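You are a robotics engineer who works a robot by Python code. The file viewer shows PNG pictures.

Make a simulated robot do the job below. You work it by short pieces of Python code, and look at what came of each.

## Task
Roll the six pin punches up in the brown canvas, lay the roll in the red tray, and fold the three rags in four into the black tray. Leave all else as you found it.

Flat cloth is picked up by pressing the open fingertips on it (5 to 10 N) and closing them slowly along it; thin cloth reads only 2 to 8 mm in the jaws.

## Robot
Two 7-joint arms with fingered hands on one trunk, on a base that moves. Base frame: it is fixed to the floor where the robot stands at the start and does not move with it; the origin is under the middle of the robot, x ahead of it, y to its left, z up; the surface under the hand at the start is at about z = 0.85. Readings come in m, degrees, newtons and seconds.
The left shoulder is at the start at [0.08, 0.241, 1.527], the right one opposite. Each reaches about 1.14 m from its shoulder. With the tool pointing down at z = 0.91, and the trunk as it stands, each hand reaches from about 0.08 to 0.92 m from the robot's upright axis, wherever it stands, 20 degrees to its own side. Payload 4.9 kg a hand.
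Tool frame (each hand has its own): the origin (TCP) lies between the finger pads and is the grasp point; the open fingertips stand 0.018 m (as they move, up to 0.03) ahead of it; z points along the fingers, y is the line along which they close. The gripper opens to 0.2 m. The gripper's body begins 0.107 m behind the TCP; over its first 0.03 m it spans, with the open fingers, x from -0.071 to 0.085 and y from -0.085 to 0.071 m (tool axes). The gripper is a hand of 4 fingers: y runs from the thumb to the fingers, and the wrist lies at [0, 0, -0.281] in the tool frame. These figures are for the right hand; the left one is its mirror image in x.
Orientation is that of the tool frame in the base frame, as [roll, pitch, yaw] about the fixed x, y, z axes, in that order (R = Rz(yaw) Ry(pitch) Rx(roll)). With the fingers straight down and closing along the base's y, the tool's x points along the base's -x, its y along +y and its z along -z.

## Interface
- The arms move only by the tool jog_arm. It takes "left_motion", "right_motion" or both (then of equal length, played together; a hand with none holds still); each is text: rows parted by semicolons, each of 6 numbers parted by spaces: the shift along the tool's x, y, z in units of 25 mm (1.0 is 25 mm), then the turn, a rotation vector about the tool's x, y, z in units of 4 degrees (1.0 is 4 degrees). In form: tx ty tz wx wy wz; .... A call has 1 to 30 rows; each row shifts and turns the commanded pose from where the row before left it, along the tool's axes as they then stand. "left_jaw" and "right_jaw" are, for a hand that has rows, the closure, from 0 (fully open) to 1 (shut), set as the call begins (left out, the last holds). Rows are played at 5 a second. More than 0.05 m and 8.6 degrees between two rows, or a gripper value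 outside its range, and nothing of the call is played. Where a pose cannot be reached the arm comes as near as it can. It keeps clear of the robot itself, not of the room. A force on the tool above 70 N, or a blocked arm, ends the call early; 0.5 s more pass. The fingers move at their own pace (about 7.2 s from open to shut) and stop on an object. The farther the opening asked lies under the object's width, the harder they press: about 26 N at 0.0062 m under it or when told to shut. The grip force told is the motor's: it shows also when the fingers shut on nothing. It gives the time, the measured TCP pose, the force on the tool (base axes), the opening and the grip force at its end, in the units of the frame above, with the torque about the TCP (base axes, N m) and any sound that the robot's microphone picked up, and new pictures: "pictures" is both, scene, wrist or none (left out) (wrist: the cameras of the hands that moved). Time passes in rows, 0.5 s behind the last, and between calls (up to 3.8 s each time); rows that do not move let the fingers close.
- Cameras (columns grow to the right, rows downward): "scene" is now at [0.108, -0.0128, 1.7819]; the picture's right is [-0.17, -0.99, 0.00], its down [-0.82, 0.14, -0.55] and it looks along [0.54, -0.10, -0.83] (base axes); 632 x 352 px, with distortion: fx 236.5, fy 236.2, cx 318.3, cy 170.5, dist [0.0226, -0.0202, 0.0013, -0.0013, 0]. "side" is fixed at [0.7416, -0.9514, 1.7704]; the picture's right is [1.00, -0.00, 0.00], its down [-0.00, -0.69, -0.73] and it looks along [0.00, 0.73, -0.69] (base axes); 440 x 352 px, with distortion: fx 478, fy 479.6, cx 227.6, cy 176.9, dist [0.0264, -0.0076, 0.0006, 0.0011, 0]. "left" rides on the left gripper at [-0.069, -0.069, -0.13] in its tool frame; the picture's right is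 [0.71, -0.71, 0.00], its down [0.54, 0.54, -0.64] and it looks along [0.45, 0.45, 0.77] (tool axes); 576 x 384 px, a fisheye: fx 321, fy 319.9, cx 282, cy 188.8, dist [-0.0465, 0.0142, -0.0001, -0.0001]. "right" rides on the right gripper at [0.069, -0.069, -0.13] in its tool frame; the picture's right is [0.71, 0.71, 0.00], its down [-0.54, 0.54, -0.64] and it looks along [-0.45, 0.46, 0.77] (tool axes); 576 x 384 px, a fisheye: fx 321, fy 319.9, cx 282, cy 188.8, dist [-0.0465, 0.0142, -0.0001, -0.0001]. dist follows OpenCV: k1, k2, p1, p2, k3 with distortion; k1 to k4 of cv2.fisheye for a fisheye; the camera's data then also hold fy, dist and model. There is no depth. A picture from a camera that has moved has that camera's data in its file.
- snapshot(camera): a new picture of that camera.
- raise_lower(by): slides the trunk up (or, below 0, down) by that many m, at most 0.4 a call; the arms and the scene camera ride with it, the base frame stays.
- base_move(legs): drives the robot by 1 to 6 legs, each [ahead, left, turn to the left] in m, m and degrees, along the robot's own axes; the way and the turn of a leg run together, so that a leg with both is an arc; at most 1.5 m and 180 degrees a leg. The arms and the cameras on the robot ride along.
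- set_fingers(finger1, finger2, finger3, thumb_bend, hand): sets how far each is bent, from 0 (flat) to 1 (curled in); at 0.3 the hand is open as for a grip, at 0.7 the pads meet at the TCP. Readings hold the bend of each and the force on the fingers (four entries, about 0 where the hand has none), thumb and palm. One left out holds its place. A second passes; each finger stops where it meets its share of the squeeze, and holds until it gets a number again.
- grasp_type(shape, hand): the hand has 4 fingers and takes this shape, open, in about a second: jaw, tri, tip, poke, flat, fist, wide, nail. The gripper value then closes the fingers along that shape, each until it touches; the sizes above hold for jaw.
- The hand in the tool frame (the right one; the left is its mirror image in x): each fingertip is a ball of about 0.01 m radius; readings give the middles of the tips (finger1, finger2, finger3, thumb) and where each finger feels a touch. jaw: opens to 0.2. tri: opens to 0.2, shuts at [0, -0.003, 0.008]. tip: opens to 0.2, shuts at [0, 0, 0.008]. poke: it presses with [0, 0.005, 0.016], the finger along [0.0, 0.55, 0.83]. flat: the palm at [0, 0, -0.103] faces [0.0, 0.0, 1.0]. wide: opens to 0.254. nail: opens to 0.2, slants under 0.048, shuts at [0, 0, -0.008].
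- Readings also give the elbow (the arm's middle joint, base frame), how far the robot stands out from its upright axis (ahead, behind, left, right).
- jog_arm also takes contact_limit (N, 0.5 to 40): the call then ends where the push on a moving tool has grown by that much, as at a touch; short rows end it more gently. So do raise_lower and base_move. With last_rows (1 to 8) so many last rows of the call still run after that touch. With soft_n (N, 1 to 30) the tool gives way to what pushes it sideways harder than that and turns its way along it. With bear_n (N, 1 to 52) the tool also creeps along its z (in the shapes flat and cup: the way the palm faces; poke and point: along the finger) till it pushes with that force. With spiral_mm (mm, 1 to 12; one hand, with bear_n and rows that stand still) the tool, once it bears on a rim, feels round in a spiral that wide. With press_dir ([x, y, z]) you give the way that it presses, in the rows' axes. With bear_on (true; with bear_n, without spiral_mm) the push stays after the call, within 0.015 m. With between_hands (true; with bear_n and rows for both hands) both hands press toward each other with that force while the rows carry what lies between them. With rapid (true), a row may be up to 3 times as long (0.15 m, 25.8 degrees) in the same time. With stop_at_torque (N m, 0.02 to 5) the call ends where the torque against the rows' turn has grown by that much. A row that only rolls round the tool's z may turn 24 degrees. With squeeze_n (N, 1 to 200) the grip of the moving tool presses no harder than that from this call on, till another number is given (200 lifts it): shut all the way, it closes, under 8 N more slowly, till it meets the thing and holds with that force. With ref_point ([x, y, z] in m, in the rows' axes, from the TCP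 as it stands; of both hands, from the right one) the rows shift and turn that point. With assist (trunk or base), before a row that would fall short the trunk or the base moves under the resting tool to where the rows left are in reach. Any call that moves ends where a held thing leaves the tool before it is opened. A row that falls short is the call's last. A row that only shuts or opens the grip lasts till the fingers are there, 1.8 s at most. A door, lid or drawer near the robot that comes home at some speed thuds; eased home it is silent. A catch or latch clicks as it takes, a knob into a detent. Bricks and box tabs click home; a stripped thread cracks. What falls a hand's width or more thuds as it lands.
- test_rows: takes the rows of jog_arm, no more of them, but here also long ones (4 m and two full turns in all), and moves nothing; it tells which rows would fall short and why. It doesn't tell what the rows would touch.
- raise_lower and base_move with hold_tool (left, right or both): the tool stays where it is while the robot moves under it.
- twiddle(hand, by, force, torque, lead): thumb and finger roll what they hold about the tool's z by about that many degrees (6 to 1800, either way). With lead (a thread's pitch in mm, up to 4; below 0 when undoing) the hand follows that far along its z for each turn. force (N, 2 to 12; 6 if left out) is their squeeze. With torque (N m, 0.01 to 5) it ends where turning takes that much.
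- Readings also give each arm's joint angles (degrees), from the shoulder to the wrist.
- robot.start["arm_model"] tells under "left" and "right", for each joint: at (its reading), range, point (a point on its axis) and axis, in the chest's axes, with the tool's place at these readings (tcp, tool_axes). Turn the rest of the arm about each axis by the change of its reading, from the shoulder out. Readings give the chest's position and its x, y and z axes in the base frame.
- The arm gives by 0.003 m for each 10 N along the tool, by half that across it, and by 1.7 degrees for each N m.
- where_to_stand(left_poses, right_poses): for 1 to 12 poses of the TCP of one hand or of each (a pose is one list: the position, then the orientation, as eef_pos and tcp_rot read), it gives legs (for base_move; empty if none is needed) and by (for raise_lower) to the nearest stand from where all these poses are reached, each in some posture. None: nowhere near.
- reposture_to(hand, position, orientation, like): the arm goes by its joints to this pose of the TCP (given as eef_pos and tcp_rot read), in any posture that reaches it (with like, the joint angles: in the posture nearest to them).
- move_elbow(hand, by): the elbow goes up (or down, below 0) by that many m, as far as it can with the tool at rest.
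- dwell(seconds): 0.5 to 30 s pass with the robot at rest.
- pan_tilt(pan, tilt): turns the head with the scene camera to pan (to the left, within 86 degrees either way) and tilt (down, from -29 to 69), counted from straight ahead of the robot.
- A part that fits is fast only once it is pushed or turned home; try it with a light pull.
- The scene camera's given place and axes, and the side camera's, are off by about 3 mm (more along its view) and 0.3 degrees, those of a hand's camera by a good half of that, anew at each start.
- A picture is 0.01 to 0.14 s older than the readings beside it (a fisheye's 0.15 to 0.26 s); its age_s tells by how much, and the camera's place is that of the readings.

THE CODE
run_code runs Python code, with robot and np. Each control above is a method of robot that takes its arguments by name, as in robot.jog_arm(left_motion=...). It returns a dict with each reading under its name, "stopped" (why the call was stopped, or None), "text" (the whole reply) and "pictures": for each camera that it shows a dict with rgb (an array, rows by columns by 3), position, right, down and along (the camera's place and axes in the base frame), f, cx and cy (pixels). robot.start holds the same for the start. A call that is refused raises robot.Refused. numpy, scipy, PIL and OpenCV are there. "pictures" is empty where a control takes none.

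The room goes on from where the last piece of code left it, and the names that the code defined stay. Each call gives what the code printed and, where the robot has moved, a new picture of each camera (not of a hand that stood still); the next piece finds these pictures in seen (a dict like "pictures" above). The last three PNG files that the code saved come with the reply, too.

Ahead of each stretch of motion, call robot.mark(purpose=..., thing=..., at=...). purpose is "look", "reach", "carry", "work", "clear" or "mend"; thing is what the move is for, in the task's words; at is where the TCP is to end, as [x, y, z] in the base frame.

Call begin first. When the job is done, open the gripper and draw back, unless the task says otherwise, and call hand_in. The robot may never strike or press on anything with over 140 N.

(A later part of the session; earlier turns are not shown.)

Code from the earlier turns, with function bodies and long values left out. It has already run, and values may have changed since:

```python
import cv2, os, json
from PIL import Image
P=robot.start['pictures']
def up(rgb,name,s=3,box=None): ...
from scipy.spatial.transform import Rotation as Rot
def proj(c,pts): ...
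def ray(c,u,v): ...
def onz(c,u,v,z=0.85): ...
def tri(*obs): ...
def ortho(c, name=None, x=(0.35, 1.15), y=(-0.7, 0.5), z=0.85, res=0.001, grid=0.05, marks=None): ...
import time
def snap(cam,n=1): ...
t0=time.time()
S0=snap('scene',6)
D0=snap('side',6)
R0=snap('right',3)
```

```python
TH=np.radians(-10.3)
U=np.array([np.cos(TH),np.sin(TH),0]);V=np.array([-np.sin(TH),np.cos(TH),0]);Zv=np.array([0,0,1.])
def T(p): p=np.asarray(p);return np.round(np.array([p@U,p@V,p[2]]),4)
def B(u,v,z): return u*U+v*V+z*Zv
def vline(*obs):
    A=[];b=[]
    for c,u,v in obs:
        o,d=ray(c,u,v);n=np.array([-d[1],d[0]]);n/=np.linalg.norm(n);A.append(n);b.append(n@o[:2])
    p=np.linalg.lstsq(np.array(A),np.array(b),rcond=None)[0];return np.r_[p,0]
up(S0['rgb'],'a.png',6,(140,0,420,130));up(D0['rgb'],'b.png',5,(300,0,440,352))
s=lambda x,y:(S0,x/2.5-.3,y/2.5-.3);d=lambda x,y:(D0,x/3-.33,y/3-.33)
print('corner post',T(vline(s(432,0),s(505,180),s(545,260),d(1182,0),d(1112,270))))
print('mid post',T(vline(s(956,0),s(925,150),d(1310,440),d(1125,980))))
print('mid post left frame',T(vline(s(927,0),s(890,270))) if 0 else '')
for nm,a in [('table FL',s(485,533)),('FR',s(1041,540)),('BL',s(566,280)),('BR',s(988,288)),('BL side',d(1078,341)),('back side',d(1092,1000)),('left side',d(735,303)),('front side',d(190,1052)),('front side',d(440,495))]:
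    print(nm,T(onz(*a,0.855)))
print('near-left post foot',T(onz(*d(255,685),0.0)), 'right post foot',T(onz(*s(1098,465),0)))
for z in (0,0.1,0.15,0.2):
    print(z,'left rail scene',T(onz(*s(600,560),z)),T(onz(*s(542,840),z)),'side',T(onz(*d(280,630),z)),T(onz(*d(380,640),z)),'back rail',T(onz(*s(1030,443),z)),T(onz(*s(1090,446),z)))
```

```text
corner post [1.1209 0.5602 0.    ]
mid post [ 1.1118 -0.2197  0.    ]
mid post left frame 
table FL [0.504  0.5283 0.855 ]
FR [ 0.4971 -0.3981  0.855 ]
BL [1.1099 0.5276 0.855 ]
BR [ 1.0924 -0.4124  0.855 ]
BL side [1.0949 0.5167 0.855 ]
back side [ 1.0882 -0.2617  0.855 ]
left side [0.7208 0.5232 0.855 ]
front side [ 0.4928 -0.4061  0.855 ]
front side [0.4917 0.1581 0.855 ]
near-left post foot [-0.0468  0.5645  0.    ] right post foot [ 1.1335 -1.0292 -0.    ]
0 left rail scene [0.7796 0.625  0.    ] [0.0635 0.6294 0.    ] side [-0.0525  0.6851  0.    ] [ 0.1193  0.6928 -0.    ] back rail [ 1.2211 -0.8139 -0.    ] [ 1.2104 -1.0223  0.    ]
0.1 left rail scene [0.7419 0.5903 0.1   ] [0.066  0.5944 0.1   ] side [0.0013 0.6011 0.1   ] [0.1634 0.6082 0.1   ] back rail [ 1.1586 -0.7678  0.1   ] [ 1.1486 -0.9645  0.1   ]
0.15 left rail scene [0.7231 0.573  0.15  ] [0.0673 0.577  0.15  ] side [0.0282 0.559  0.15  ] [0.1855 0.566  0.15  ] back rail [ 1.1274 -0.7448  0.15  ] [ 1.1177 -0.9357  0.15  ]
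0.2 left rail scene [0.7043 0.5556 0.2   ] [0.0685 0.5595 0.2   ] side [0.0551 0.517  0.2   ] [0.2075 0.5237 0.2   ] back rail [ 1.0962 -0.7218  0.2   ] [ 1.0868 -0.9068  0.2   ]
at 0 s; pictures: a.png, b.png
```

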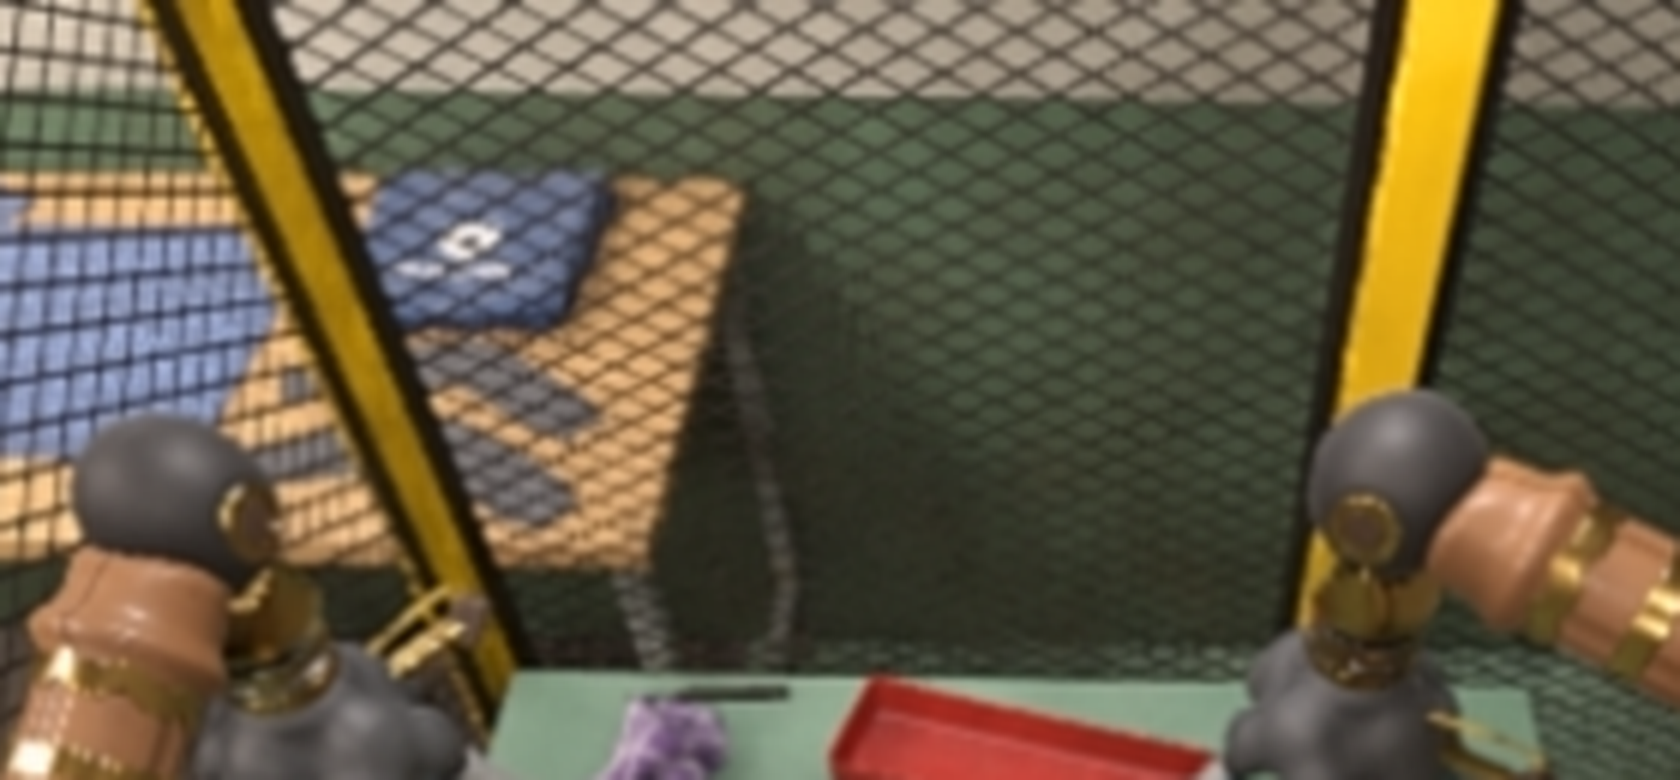

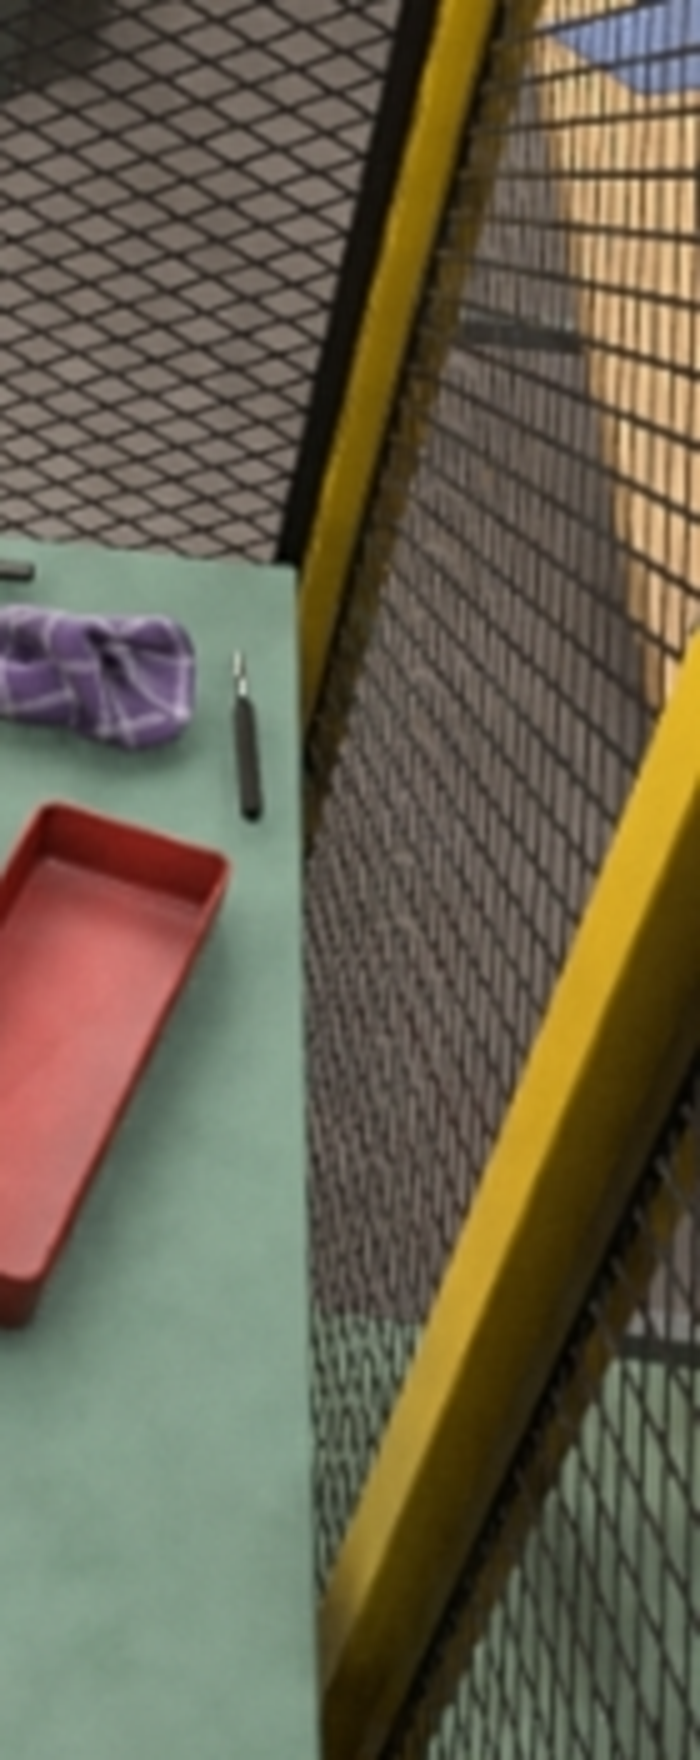

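```python
from scipy.spatial.transform import Slerp
ST=dict(robot.start)
def upd(r):
    global ST
    for k,v in r.items():
        if k not in('pictures',): ST[k]=v
    return r
def pose(h):
    return np.array(ST[h+'_eef_pos'],float),Rot.from_euler('xyz',ST[h+'_tcp_rot'],degrees=True)
RT=Rot.from_euler('z',TH)
def ori(psi=0,lu=0,lv=0):
    # fingers down, tool y at angle psi from table u; wrist leaning by lu deg toward +u and lv deg toward +v
    R0=Rot.from_matrix(np.array([[0,1,0],[1,0,0],[0,0,-1.]]).T)
    return RT*Rot.from_rotvec(np.radians([-lv,lu,0]))*Rot.from_euler('z',psi,degrees=True)*R0
def desc(R):
    M=(RT.inv()*R).as_matrix();w=-M[:,2]
    ax=np.cross([0,0,1],w);s=np.linalg.norm(ax);a=np.arctan2(s,w[2]);rv=ax/s*a if s>1e-9 else np.zeros(3)
    y=Rot.from_rotvec(-rv).apply(M[:,1])
    return np.round([np.degrees(np.arctan2(y[1],y[0])),np.degrees(rv[1]),-np.degrees(rv[0])],1)
def show(hs=('left','right')):
    print('t',ST['t'],'stopped',ST.get('stopped'))
    for h in hs:
        p,R=pose(h)
        print(h,'uvz',T(p),'psi,lu,lv',desc(R),'F',ST[h+'_wrist_force'],'w',ST[h+'_gripper_width'],'grip',ST[h+'_finger_force'],'ff',ST[h+'_finger forces'],'\n    elbow',T(ST[h+'_elbow']),'q',ST[h+'_joint angles'])
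robot.mark(purpose='reach',thing='pin punches',at=list(B(0.86,-0.34,1.082)))
tg=B(0.22,-0.07,0)-np.array([-0.0024,0.0002,0]);a=np.radians(-10.4)
leg=Rot.from_euler('z',-a/2).apply(tg)/np.sinc(a/2/np.pi)
print(leg)
r=upd(robot.base_move(legs=[[float(leg[0]),float(leg[1]),-10.4]]))
print(r['text']);show()
```

```text
[ 0.21561055 -0.08938394  0.        ]
t: 2.3
left_eef_pos: [0.9578, 0.0417, 1.0832]
left_tcp_rot: [180.0, -0.1, 169.5]
left_wrist_force: [-0.8, -0.8, 0.0]
left_torque: [0.2, -0.11, 0.03]
left_gripper_width: 0.2
left_finger_force: 0.0
left_shape: jaw
left_bend: [0.3, 0.3, 0.3, 0.3]
left_finger forces: [0.0, 0.0, 0.0, 0.0, 0.0, 0.1]
left_fingertips: [[-0.1098, -0.0003, 0.0082], [0.0002, 0.1104, 0.0086], [0.1099, -0.0007, 0.0078], [-0.0001, -0.1102, 0.0074]]
left_joint angles: [40.0, 42.8, -54.2, 93.1, 37.7, -115.8, 114.3]
left_elbow: [0.622, 0.241, 1.216]
right_eef_pos: [0.783, -0.4888, 1.0836]
right_tcp_rot: [-179.9, 0.0, 169.4]
right_wrist_force: [0.7, -0.1, -1.2]
right_torque: [0.04, 0.21, 0.01]
right_gripper_width: 0.2
right_finger_force: 0.1
right_shape: jaw
right_bend: [0.3, 0.3, 0.3, 0.3]
right_finger forces: [0.0, 0.0, 0.1, 0.0, 0.1, 0.0]
right_fingertips: [[0.1091, 0.0, 0.0085], [0.0004, 0.1087, 0.0074], [-0.1087, -0.0004, 0.0077], [-0.0003, -0.1098, 0.0076]]
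right_joint angles: [56.4, 63.2, -89.4, 107.0, 64.1, -98.0, -41.4]
right_elbow: [0.431, -0.712, 1.326]
trunk travel left (down, up): [-0.545, 0.295]
robot x, y, heading: [0.1983, -0.1122, -10.7]
stands out: [0.84, 0.3, 0.51, 0.64]
chest position: [0.2081, -0.1096, 1.5273]
chest axes: [[0.983, -0.1838, -0.0035], [0.1838, 0.983, -0.0005], [0.0035, -0.0002, 1.0]]
head pan, tilt: [-9.9, 56.4]
t 2.3 stopped None
left uvz [0.9349 0.2123 1.0832] psi,lu,lv [89.8  0.1 -0. ] F [-0.8, -0.8, 0.0] w 0.2 grip 0.0 ff [0.0, 0.0, 0.0, 0.0, 0.0, 0.1] 
    elbow [0.5689 0.3483 1.216 ] q [40.0, 42.8, -54.2, 93.1, 37.7, -115.8, 114.3]
right uvz [ 0.8578 -0.3409  1.0836] psi,lu,lv [89.7  0.   0.1] F [0.7, -0.1, -1.2] w 0.2 grip 0.1 ff [0.0, 0.0, 0.1, 0.0, 0.1, 0.0] 
    elbow [ 0.5514 -0.6235  1.326 ] q [56.4, 63.2, -89.4, 107.0, 64.1, -98.0, -41.4]
at 2 s; pictures: scene, right, left, side
```

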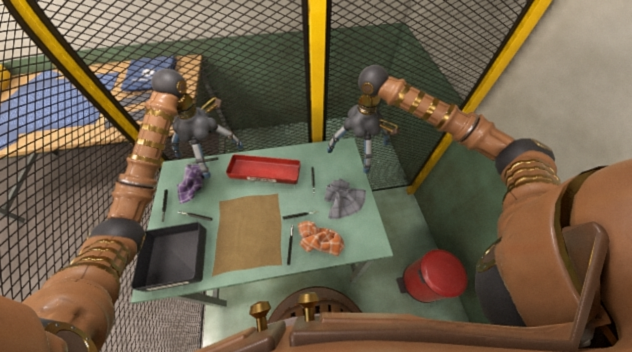

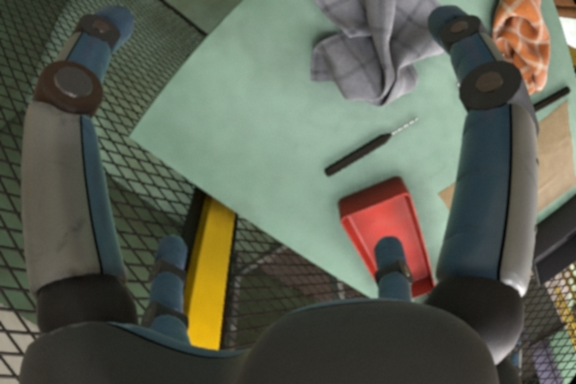

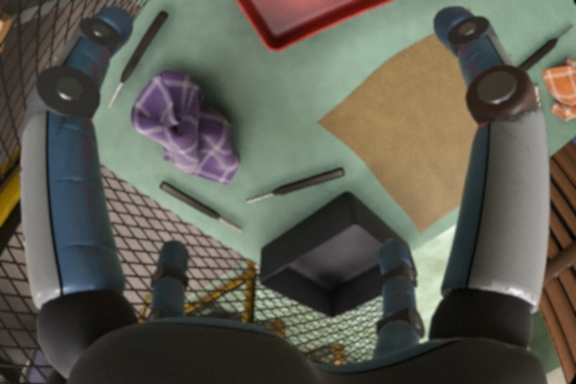

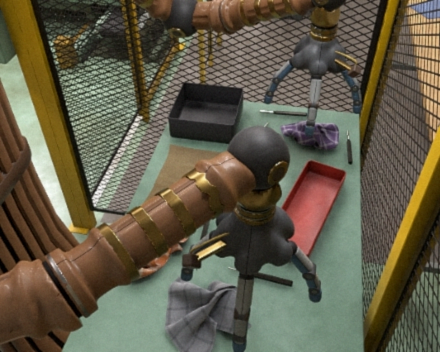

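```python
ZT=0.855
def orth(c,name=None,u=(0.45,1.15),v=(-0.45,0.6),z=None,res=0.001,grid=0.05,marks=None,gain=1.0):
    z=ZT if z is None else z
    us=np.arange(u[1],u[0],-res);vs=np.arange(v[1],v[0],-res)
    UU,VV=np.meshgrid(us,vs,indexing='ij')
    pts=UU.ravel()[:,None]*U+VV.ravel()[:,None]*V+z*Zv
    uv=proj(c,pts).astype(np.float32)
    im=cv2.remap(np.ascontiguousarray(c['rgb']),uv[:,0].reshape(UU.shape),uv[:,1].reshape(UU.shape),cv2.INTER_CUBIC)
    if gain!=1: im=np.clip(im*float(gain),0,255).astype(np.uint8)
    if grid:
        ov=im.copy()
        gu=np.arange(np.ceil(u[0]/grid-1e-6)*grid,u[1],grid);gv=np.arange(np.ceil(v[0]/grid-1e-6)*grid,v[1],grid)
        for g in gu: r=int(round((u[1]-g)/res));cv2.line(ov,(0,r),(im.shape[1],r),(255,255,0),1)
        for g in gv: q=int(round((v[1]-g)/res));cv2.line(ov,(q,0),(q,im.shape[0]),(255,255,0),1)
        im=cv2.addWeighted(ov,0.25,im,0.75,0)
        for g in gu: r=int(round((u[1]-g)/res));cv2.putText(im,'%.2f'%g,(2,r-2),0,0.4,(255,255,255),1)
        for g in gv: q=int(round((v[1]-g)/res));cv2.putText(im,'%.2f'%g,(q+1,12),0,0.4,(255,255,255),1)
    if marks is not None:
        for m in marks: cv2.circle(im,(int(round((v[1]-m[1])/res)),int(round((u[1]-m[0])/res))),4,(0,255,255),1)
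    if name: Image.fromarray(im).save(name)
    return im
S1=snap('scene',5);D1=snap('side',5);R1=snap('right',3);L1=snap('left',3)
orth(L1,'a.png',z=0.856,res=0.0008);orth(R1,'b.png',z=0.856,res=0.0008);orth(S1,'c.png',z=0.856,res=0.0008)
```

```text
at 2 s; pictures: a.png, b.png, c.png
```

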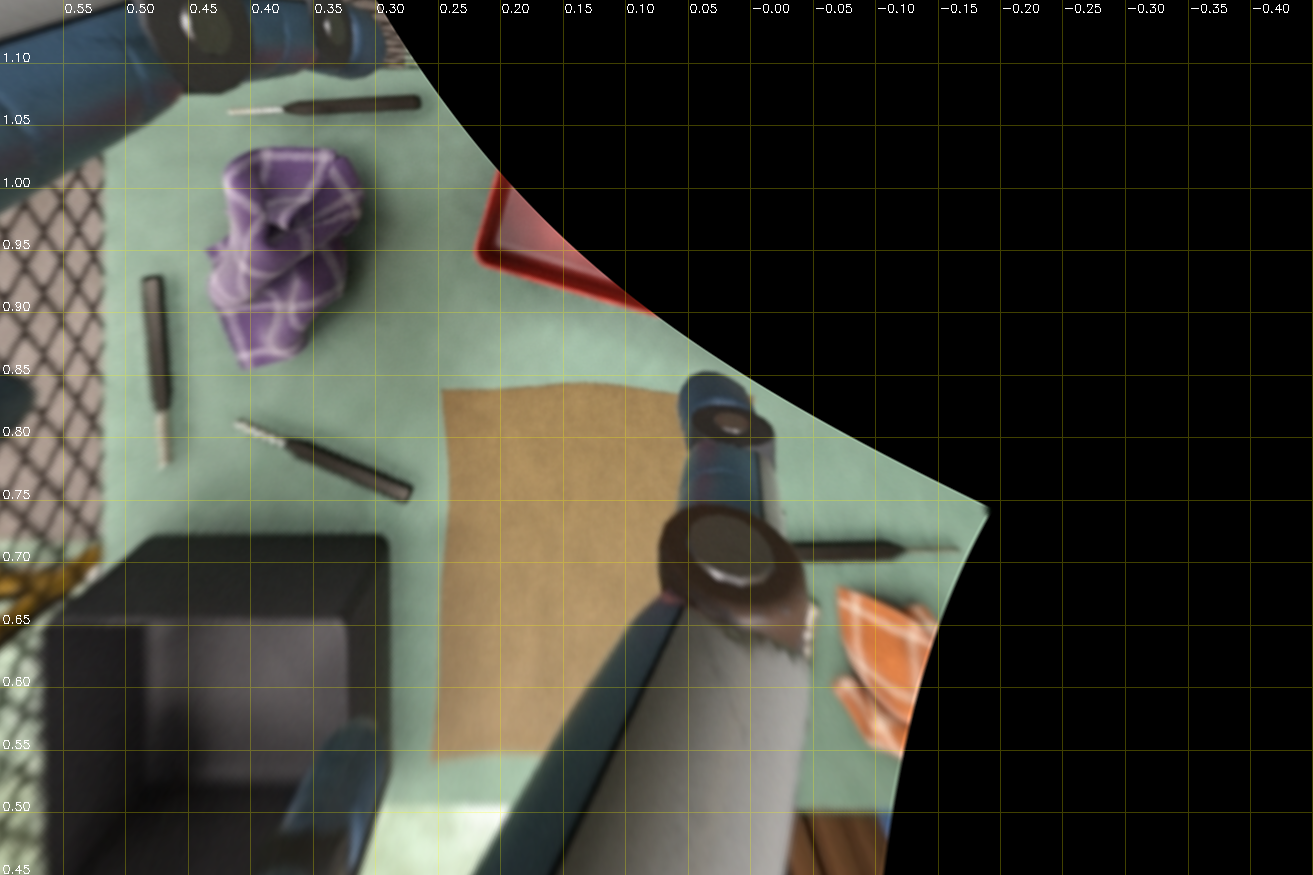

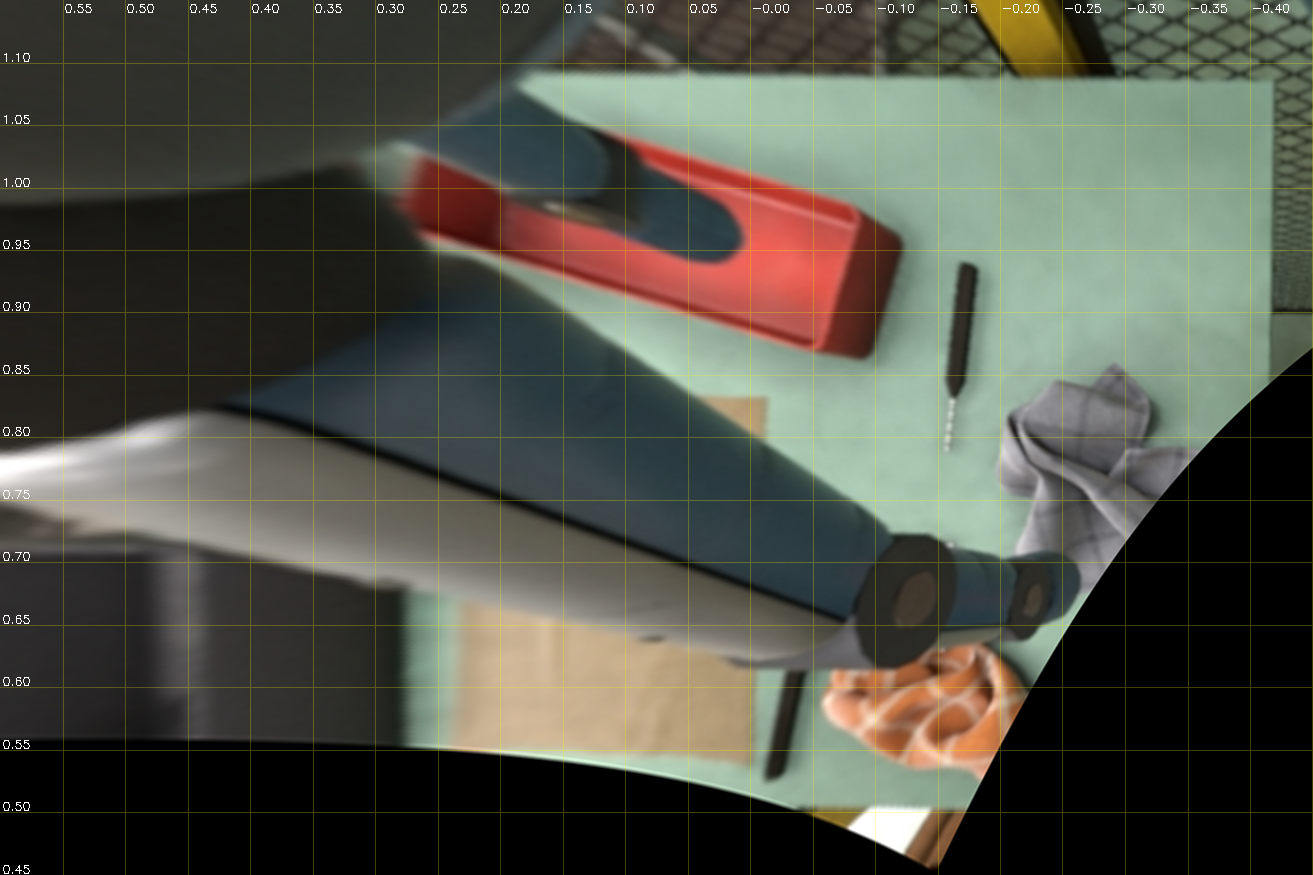

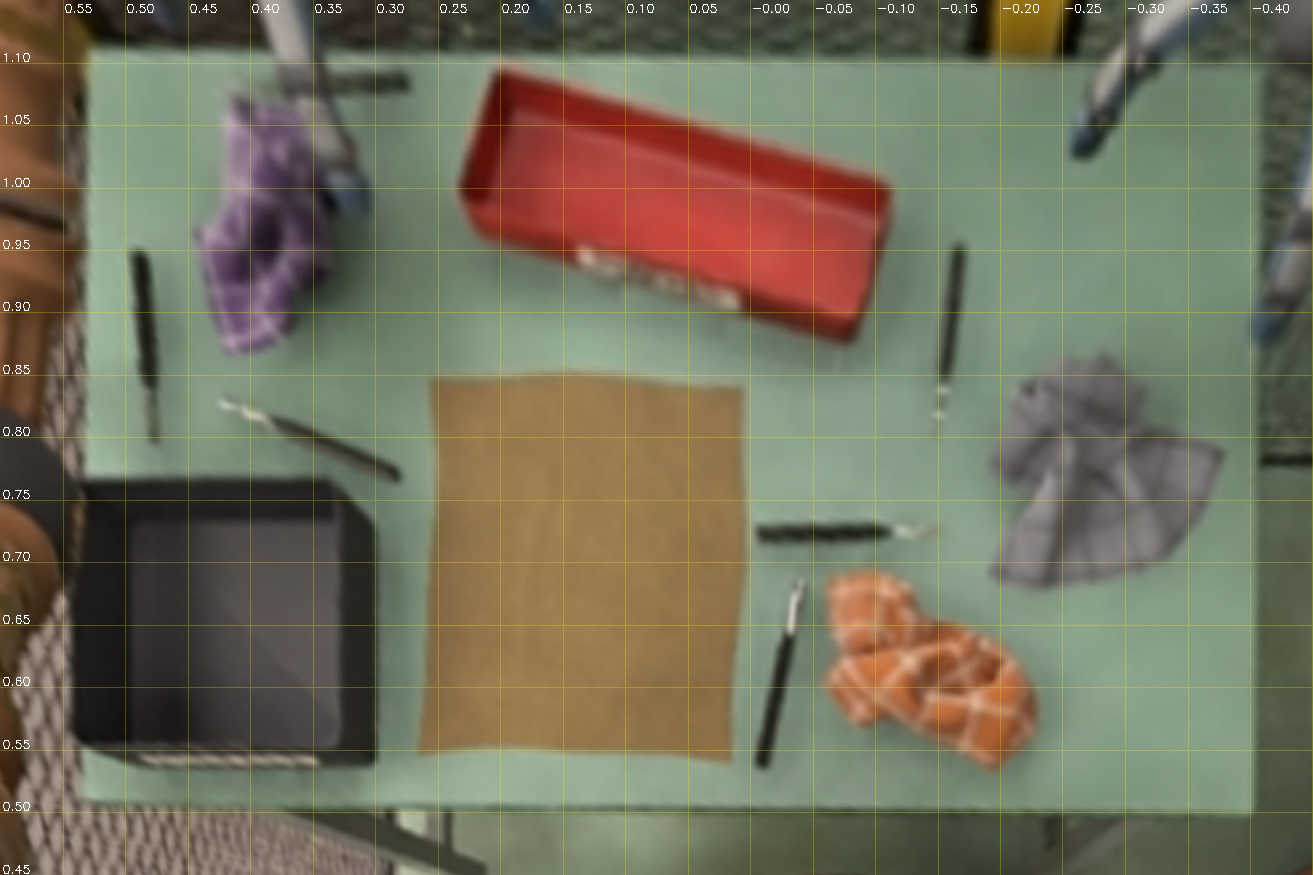

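```python
robot.mark(purpose='reach',thing='pin punch',at=list(B(0.88,-0.17,0.86)))
r=upd(robot.grasp_type(shape='nail',hand='right'))
print(r['text'])
```

```text
t: 3.2
left_eef_pos: [0.9598, 0.04, 1.082]
left_tcp_rot: [180.0, -0.1, 169.4]
left_wrist_force: [0.4, -1.1, -1.8]
left_torque: [0.33, 0.08, 0.04]
left_gripper_width: 0.2
left_finger_force: 0.0
left_shape: jaw
left_bend: [0.3, 0.3, 0.3, 0.3]
left_finger forces: [0.1, 0.0, 0.0, 0.0, 0.0, 0.0]
left_fingertips: [[-0.1098, -0.0003, 0.0082], [0.0002, 0.1104, 0.0086], [0.1099, -0.0007, 0.0078], [-0.0001, -0.1102, 0.0074]]
left_joint angles: [39.9, 42.9, -54.2, 93.0, 37.7, -115.7, 114.2]
left_elbow: [0.623, 0.241, 1.216]
right_eef_pos: [0.7851, -0.4905, 1.0822]
right_tcp_rot: [180.0, -0.1, 169.3]
right_wrist_force: [-0.6, 1.0, -0.5]
right_torque: [-0.24, -0.03, 0.12]
right_gripper_width: 0.2
right_finger_force: 0.0
right_shape: nail
right_bend: [0.0, 0.3, 0.0, 0.3]
right_finger forces: [0.0, 0.0, 0.1, 0.0, 0.1, 0.0]
right_fingertips: [[0.1434, 0.0004, -0.0112], [0.0004, 0.1087, 0.0074], [-0.1428, -0.0004, -0.011], [-0.0003, -0.1098, 0.0076]]
right_joint angles: [56.3, 63.2, -89.4, 106.8, 64.1, -98.0, -41.4]
right_elbow: [0.432, -0.712, 1.326]
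trunk travel left (down, up): [-0.545, 0.295]
robot x, y, heading: [0.1985, -0.1125, -10.7]
stands out: [0.84, 0.3, 0.51, 0.64]
chest position: [0.2098, -0.1115, 1.5273]
chest axes: [[0.983, -0.1838, -0.0047], [0.1838, 0.983, 0.0004], [0.0046, -0.0012, 1.0]]
head pan, tilt: [-9.9, 56.3]
at 3 s; pictures: scene, side
```

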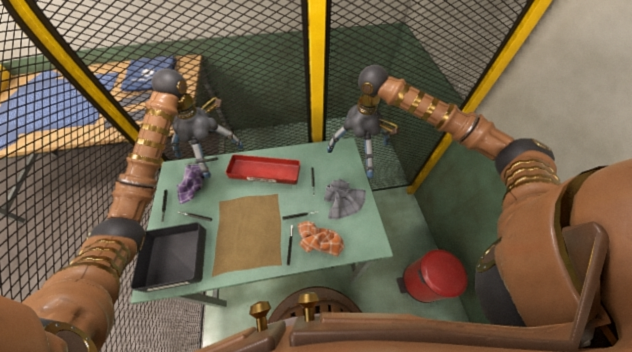

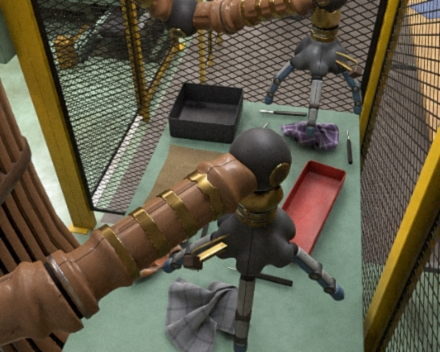

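```python
from scipy.ndimage import gaussian_filter1d
def dense(p0,R0,keys,vmax,wmax,rnd):
    ps=[np.array(p0)]+[np.array(k[0]) for k in keys];Rs=[R0]+[k[1] for k in keys]
    s=[0]
    for i in range(len(keys)):
        f=keys[i][2] if len(keys[i])>2 else 1.0
        s.append(s[-1]+max(np.linalg.norm(ps[i+1]-ps[i])/vmax,np.degrees((Rs[i].inv()*Rs[i+1]).magnitude())/wmax,1e-3)/f)
    s=np.array(s);return s,np.array(ps),Rot.concatenate(Rs)
def sample(s,ps,Rs,n,rnd):
    # constant pace along the keys, blurred in time: round corners, ease in and out
    pad=rnd*2.0;tot=s[-1]+2*pad
    t=np.linspace(-pad-4*rnd-1e-3,s[-1]+pad+4*rnd+1e-3,1500);tc=np.clip(t,0,s[-1])
    Pp=np.c_[[np.interp(tc,s,ps[:,i]) for i in range(3)]].T
    Q=Slerp(s,Rs)(tc).as_quat()
    for i in range(1,len(Q)):
        if Q[i]@Q[i-1]<0: Q[i]*=-1
    if rnd>0:
        sg=rnd/(t[1]-t[0]);Pp=gaussian_filter1d(Pp,sg,axis=0,mode='nearest');Q=gaussian_filter1d(Q,sg,axis=0,mode='nearest')
    tt=np.linspace(-pad*0.6,s[-1]+pad*0.6,n+1)[1:]
    out=[(np.array([np.interp(x,t,Pp[:,i]) for i in range(3)]),Rot.from_quat([np.interp(x,t,Q[:,i]) for i in range(4)])) for x in tt]
    out[-1]=(ps[-1],Rs[len(ps)-1]);return out
def rows_of(p,R,seq):
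    o=[]
    for q,Q in seq:
        d=R.inv().apply(q-p)/0.025;w=np.degrees((R.inv()*Q).as_rotvec())/4
        o.append(' '.join('%.4f'%x for x in np.r_[d,w]));p,R=q,Q
    return o
def K(u,v,z,psi=0,lu=0,lv=0,f=1.0): return (B(u,v,z),ori(psi,lu,lv),f)
def mkplan(left=None,right=None,vmax=0.04,wmax=7.5,rnd=0.7,n=None,hold=0,start=None):
    D={}
    for h,keys in(('left',left),('right',right)):
        if keys is not None:
            p,R=(start[h] if start and h in start else pose(h));D[h]=(p,R,dense(p,R,keys,vmax,wmax,rnd))
    N=max(int(np.ceil(d[2][0][-1]+2.4*rnd-1e-6)) for d in D.values());N=max(N,n or 1)
    out={}
    for h,(p,R,(s,ps,Rs)) in D.items():
        sc=max((N-2.4*rnd)/s[-1],1e-3)
        seq=sample(s*sc,ps,Rs,N,rnd);seq+= [seq[-1]]*hold
        out[h]=(rows_of(p,R,seq),seq)
    return out
def test(left=None,right=None,**kw):
    pl=mkplan(left,right,**kw)
    a={}
    for h in pl:
        rows,seq=pl[h]
        if len(rows)>30:
            idx=np.unique(np.round(np.linspace(0,len(seq)-1,30)).astype(int));rows=rows_of(*pose(h),[seq[i] for i in idx])
        a[h+'_motion']='; '.join(rows)
    r=robot.test_rows(**a);print(len(rows),'rows:',r['text'][:900]);return r
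def go(left=None,right=None,lj=None,rj=None,vmax=0.04,wmax=7.5,rnd=0.7,n=None,hold=0,quiet=False,start=None,**kw):
    pl=mkplan(left,right,vmax,wmax,rnd,n,hold,start);N=len(next(iter(pl.values()))[0])
    nch=int(np.ceil(N/30));cut=np.round(np.linspace(0,N,nch+1)).astype(int)
    for i in range(nch):
        a=dict(kw)
        for h in pl: a[h+'_motion']='; '.join(pl[h][0][cut[i]:cut[i+1]])
        if lj is not None: a['left_jaw']=float(lj)
        if rj is not None: a['right_jaw']=float(rj)
        r=upd(robot.jog_arm(**a))
        if r.get('stopped'): break
    if not quiet:
        show(tuple(pl))
        for h in pl:
            p,R=pose(h);q,Q=pl[h][1][-1];print('    err',h,T(p-q),round(np.degrees((R.inv()*Q).magnitude()),2),'rows',N)
        extra=[l for l in r['text'].split('\n') if not l.startswith(('left_','right_','t:','trunk travel','robot x','stands out','chest','head pan'))]
        if extra: print('   ',extra)
    return r
def J(w): return 1-w/0.2
test(right=[K(0.885,-0.175,0.96,84)])
r=go(right=[K(0.885,-0.175,0.96,84)],rj=J(0.026),n=16)
print(ST['right_fingertips'])
```

```text
7 rows: every row is in reach
right fingertips at the last pose, as now bent (base frame): [[0.7, -0.29, 0.972], [0.868, -0.225, 0.953], [0.975, -0.37, 0.972], [0.807, -0.435, 0.953]]
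t 7.6 stopped None
right uvz [ 0.8827 -0.1744  0.9609] psi,lu,lv [83.9 -0.2  0. ] F [-0.6, 0.2, 1.4] w 0.0261 grip 0.1 ff [0.0, 0.0, 0.0, 0.0, 0.0, 0.0] 
    elbow [ 0.6146 -0.4961  1.266 ] q [36.3, 54.3, -90.8, 91.9, 54.0, -90.2, -28.4]
    err right [-0.0023  0.0006  0.0009] 0.22 rows 16
    ["right joints allow a turn about the tool's z of: [230.0, -150.0]"]
[[0.1445, -0.0004, -0.0122], [-0.0002, 0.0231, -0.0076], [-0.1452, 0.0004, -0.0118], [0.0003, -0.0237, -0.0081]]
at 8 s; pictures: scene, right, side
```

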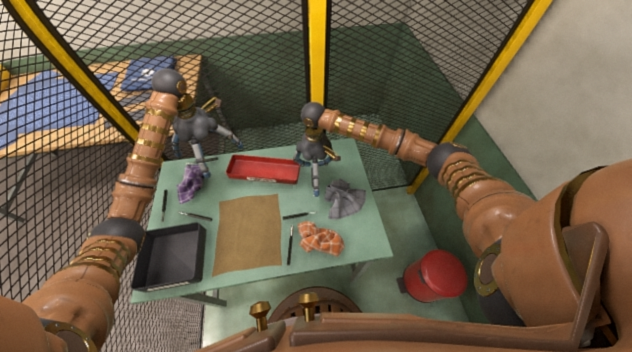

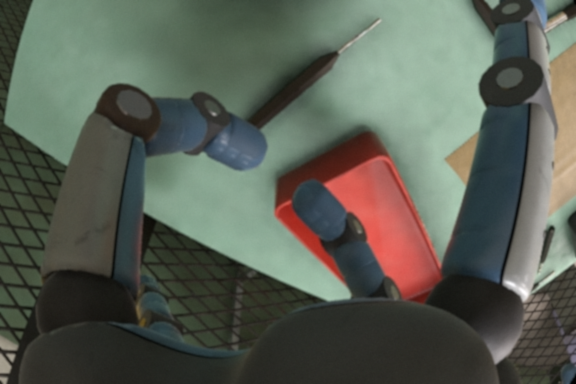

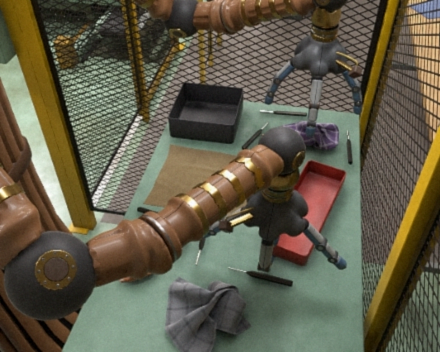

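```python
R2=snap('right',3);D2=snap('side',3)
def toolplane(c,h,u,v,ax=0,val=0.0):
    p,R=pose(h);o,d=ray(c,u,v);o=R.inv().apply(o-p);d=R.inv().apply(d);return np.round(o+d*(val-o[ax])/d[ax],4)
print('thumb joints',toolplane(R2,'right',130,104,0,0.012),toolplane(R2,'right',209,108,0,0.011),'tip',toolplane(R2,'right',243,147,0,0.0),'base',toolplane(R2,'right',88,300,0,0.0))
print('f2 joints',toolplane(R2,'right',358,227,0,0.011),toolplane(R2,'right',392,288,0,0.012),toolplane(R2,'right',311,199,0,0))
print('f3 joints',toolplane(R2,'right',510,78,1,-0.012),toolplane(R2,'right',511,8,1,-0.011),toolplane(R2,'right',485,300,1,0))
p,R=pose('right');tips=p+R.apply(np.array(ST['right_fingertips']));print(proj(R2,tips))
im=R2['rgb'].copy();im=cv2.resize(im,None,fx=2.5,fy=2.5,interpolation=cv2.INTER_CUBIC)
for q in proj(R2,tips): cv2.circle(im,(int((q[0]+.5)*2.5),int((q[1]+.5)*2.5)),4,(255,255,0),-1)
Image.fromarray(im).save('a.png')
a=[orth(c,None,u=(0.75,1.02),v=(-0.25,-0.03),z=0.856,res=0.0005) for c in (R0,R1,R2)]
Image.fromarray(np.hstack(a)).save('b.png')
```

```text
thumb joints [ 0.012  -0.075  -0.0491] [ 0.011  -0.0507 -0.0178] tip [ 0.     -0.0247 -0.0059] base [ 0.     -0.0589 -0.1021]
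f2 joints [ 0.011   0.0461 -0.0168] [ 0.012   0.0682 -0.0469] [ 0.      0.0221 -0.0047]
f3 joints [ 0.0979 -0.012  -0.0618] [ 0.1258 -0.011  -0.0307] [ 0.0613  0.     -0.1035]
[[ 5.21866232e+02 -2.66407977e-01]
 [ 3.12389629e+02  2.03896767e+02]
 [ 1.46958966e+02  2.89372134e+02]
 [ 2.44631495e+02  1.50543637e+02]]
at 8 s; pictures: a.png, b.png
```

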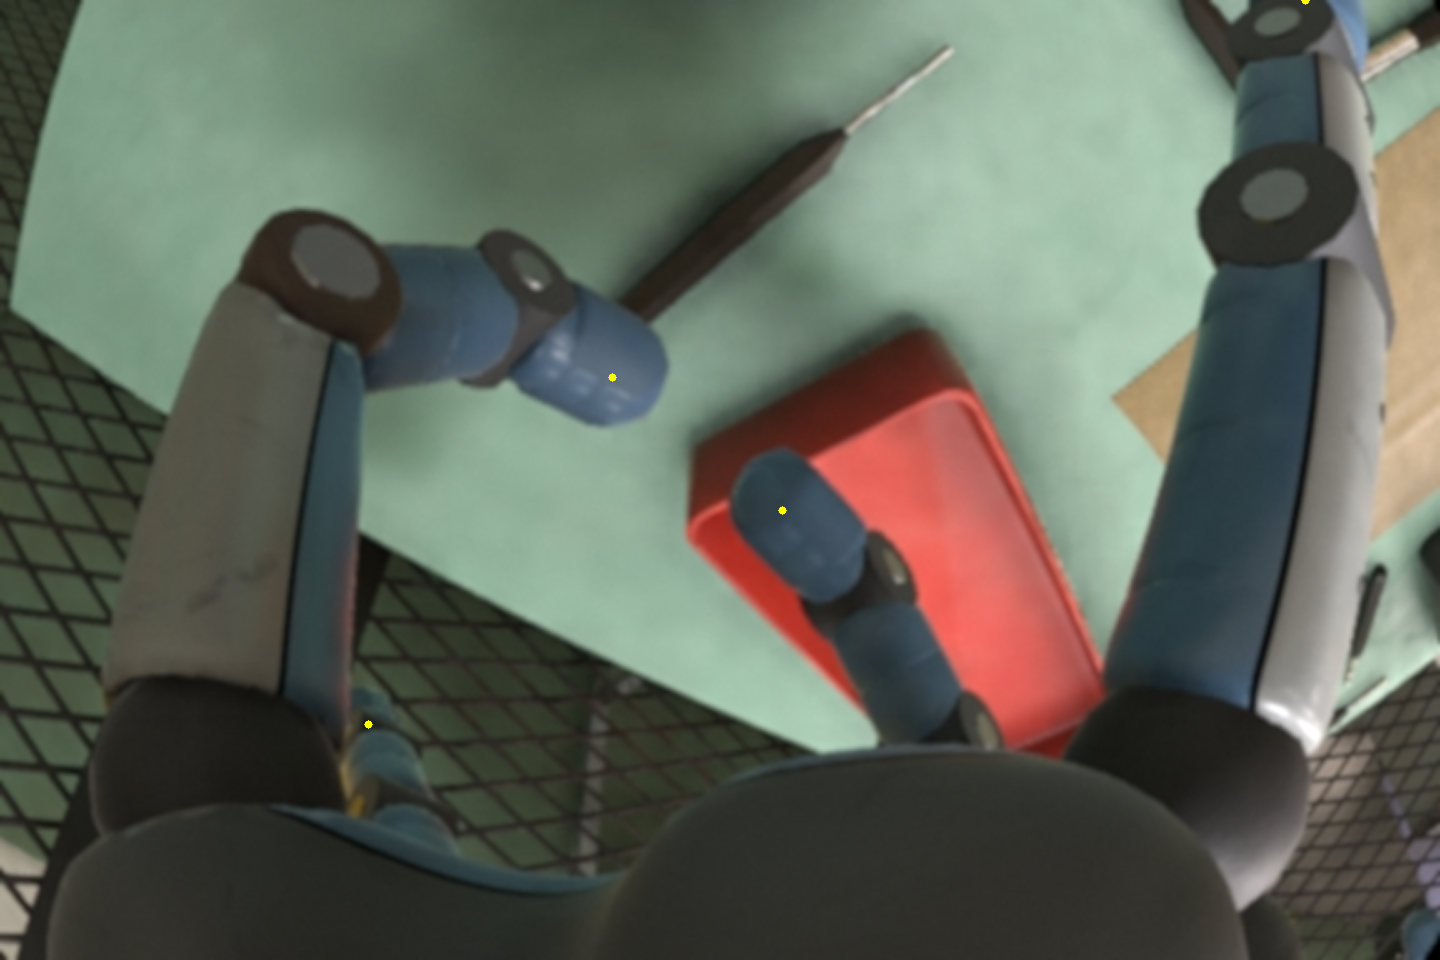

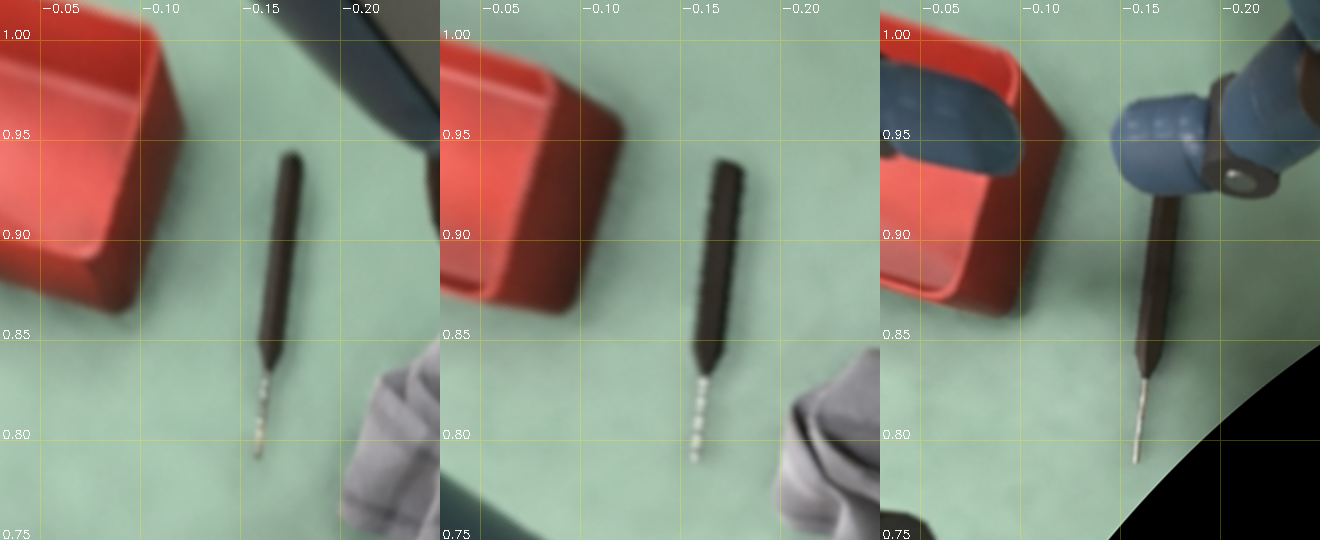

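```python
r=upd(robot.grasp_type(shape='tip',hand='right'));print(ST['right_fingertips'],ST['right_gripper_width'])
r=go(right=[K(0.885,-0.169,0.925,83.5)],rj=J(0.026),n=14)
print(ST['right_fingertips'])
R3=snap('right',2)
up(R3['rgb'],'a.png',2.5)
```

```text
[[0.1445, -0.0004, -0.0122], [0.0003, 0.1078, 0.0091], [-0.1452, 0.0004, -0.0118], [0.0001, -0.1082, 0.0087]] 0.1934
t 11.9 stopped None
right uvz [ 0.8847 -0.1696  0.9253] psi,lu,lv [83.9 -0.1  0. ] F [1.4, 0.9, 1.3] w 0.03 grip 13.1 ff [0.1, 0.1, 0.0, 0.0, 0.0, 0.0] 
    elbow [ 0.6125 -0.4843  1.257 ] q [35.0, 52.9, -92.3, 87.9, 52.6, -86.6, -29.5]
    err right [-0.0003 -0.0006  0.0003] 0.41 rows 14
    ["right joints allow a turn about the tool's z of: [230.0, -150.0]"]
[[0.14, 0.0006, -0.0081], [0.0006, 0.0109, 0.0009], [-0.1401, -0.0004, -0.0077], [0.0004, -0.0171, 0.0028]]
at 12 s; pictures: scene, right, side, a.png
```

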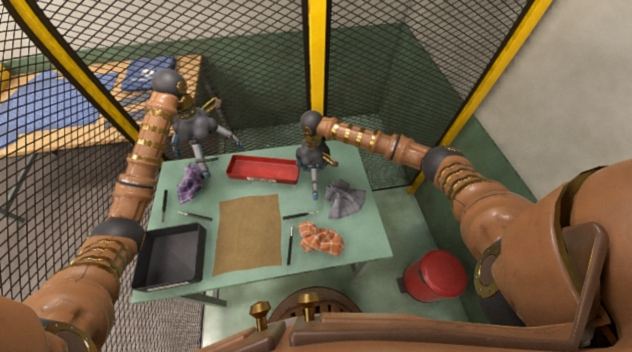

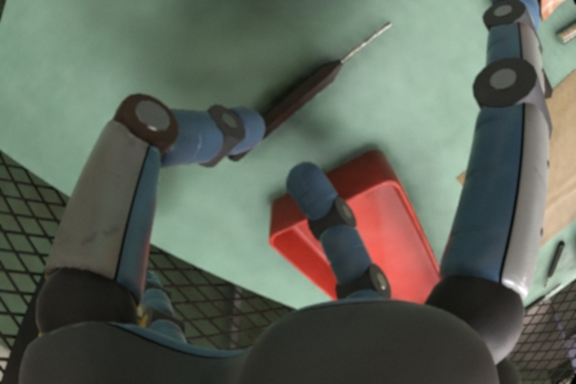

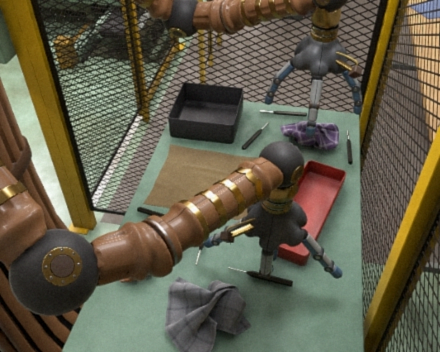

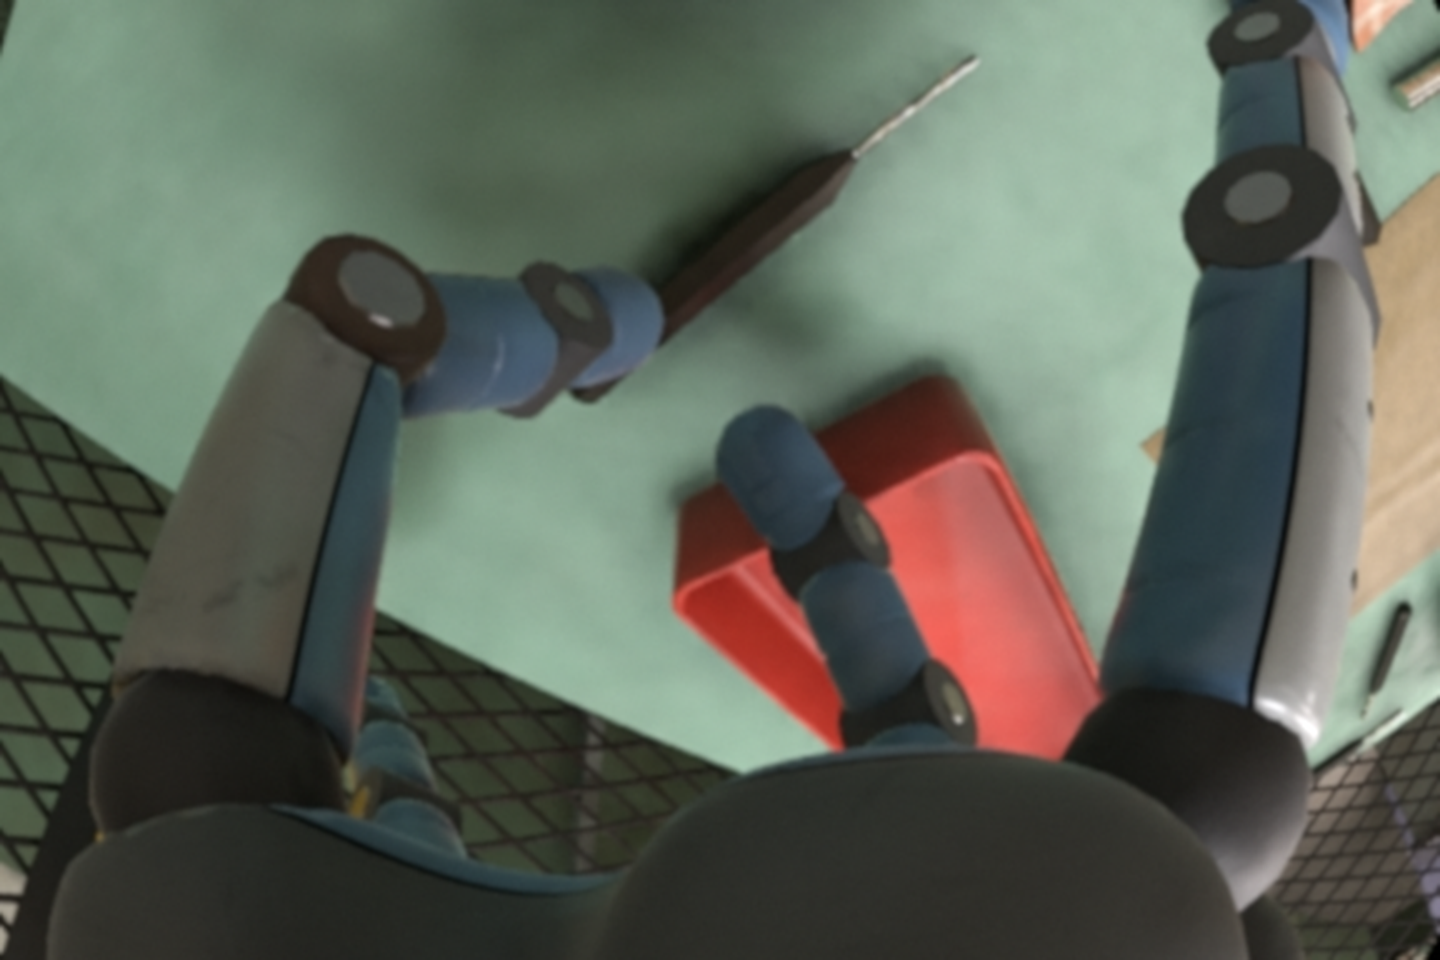

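```python
r=robot.snapshot(camera='right');print(r.keys());print(r['text'])
print('thumb joints',toolplane(R3,'right',152,115,0,0.012),toolplane(R3,'right',228,119,0,0.011),'tip',toolplane(R3,'right',243,129,0,0.0))
print('f2 joints',toolplane(R3,'right',345,210,0,0.011),toolplane(R3,'right',380,281,0,0.012),toolplane(R3,'right',307,182,0,0))
print('rim near corner',T(tri((R2,958/2.5-.3,393/2.5-.3),(R3,978/2.5-.3,455/2.5-.3))[0]), T(tri((R2,958/2.5-.3,393/2.5-.3),(R3,978/2.5-.3,455/2.5-.3),(R1,372,0))[0]) if 0 else '')
a=[orth(c,None,u=(0.80,1.02),v=(-0.2,-0.03),z=0.89,res=0.0005) for c in (R0,R1,R2,R3)]
Image.fromarray(np.hstack(a)).save('b.png')
print('pin tip',T(tri((R2,951/2.5-.3,47/2.5-.3),(R3,979/2.5-.3,59/2.5-.3),(R0,506/2.5-.3,243/2.5-.3))[0]))
```

```text
dict_keys(['stopped', 'text', 'taken', 'pictures'])
taken
thumb joints [ 0.012  -0.0673 -0.0467] [ 0.011  -0.0413 -0.0149] tip [ 0.     -0.0267  0.0087]
f2 joints [ 0.011   0.036  -0.0111] [ 0.012   0.0557 -0.0477] [0.     0.0201 0.0078]
rim near corner [ 0.8639 -0.0896  0.8918] 
pin tip [ 0.7896 -0.1589  0.8602]
at 12 s; pictures: b.png
```

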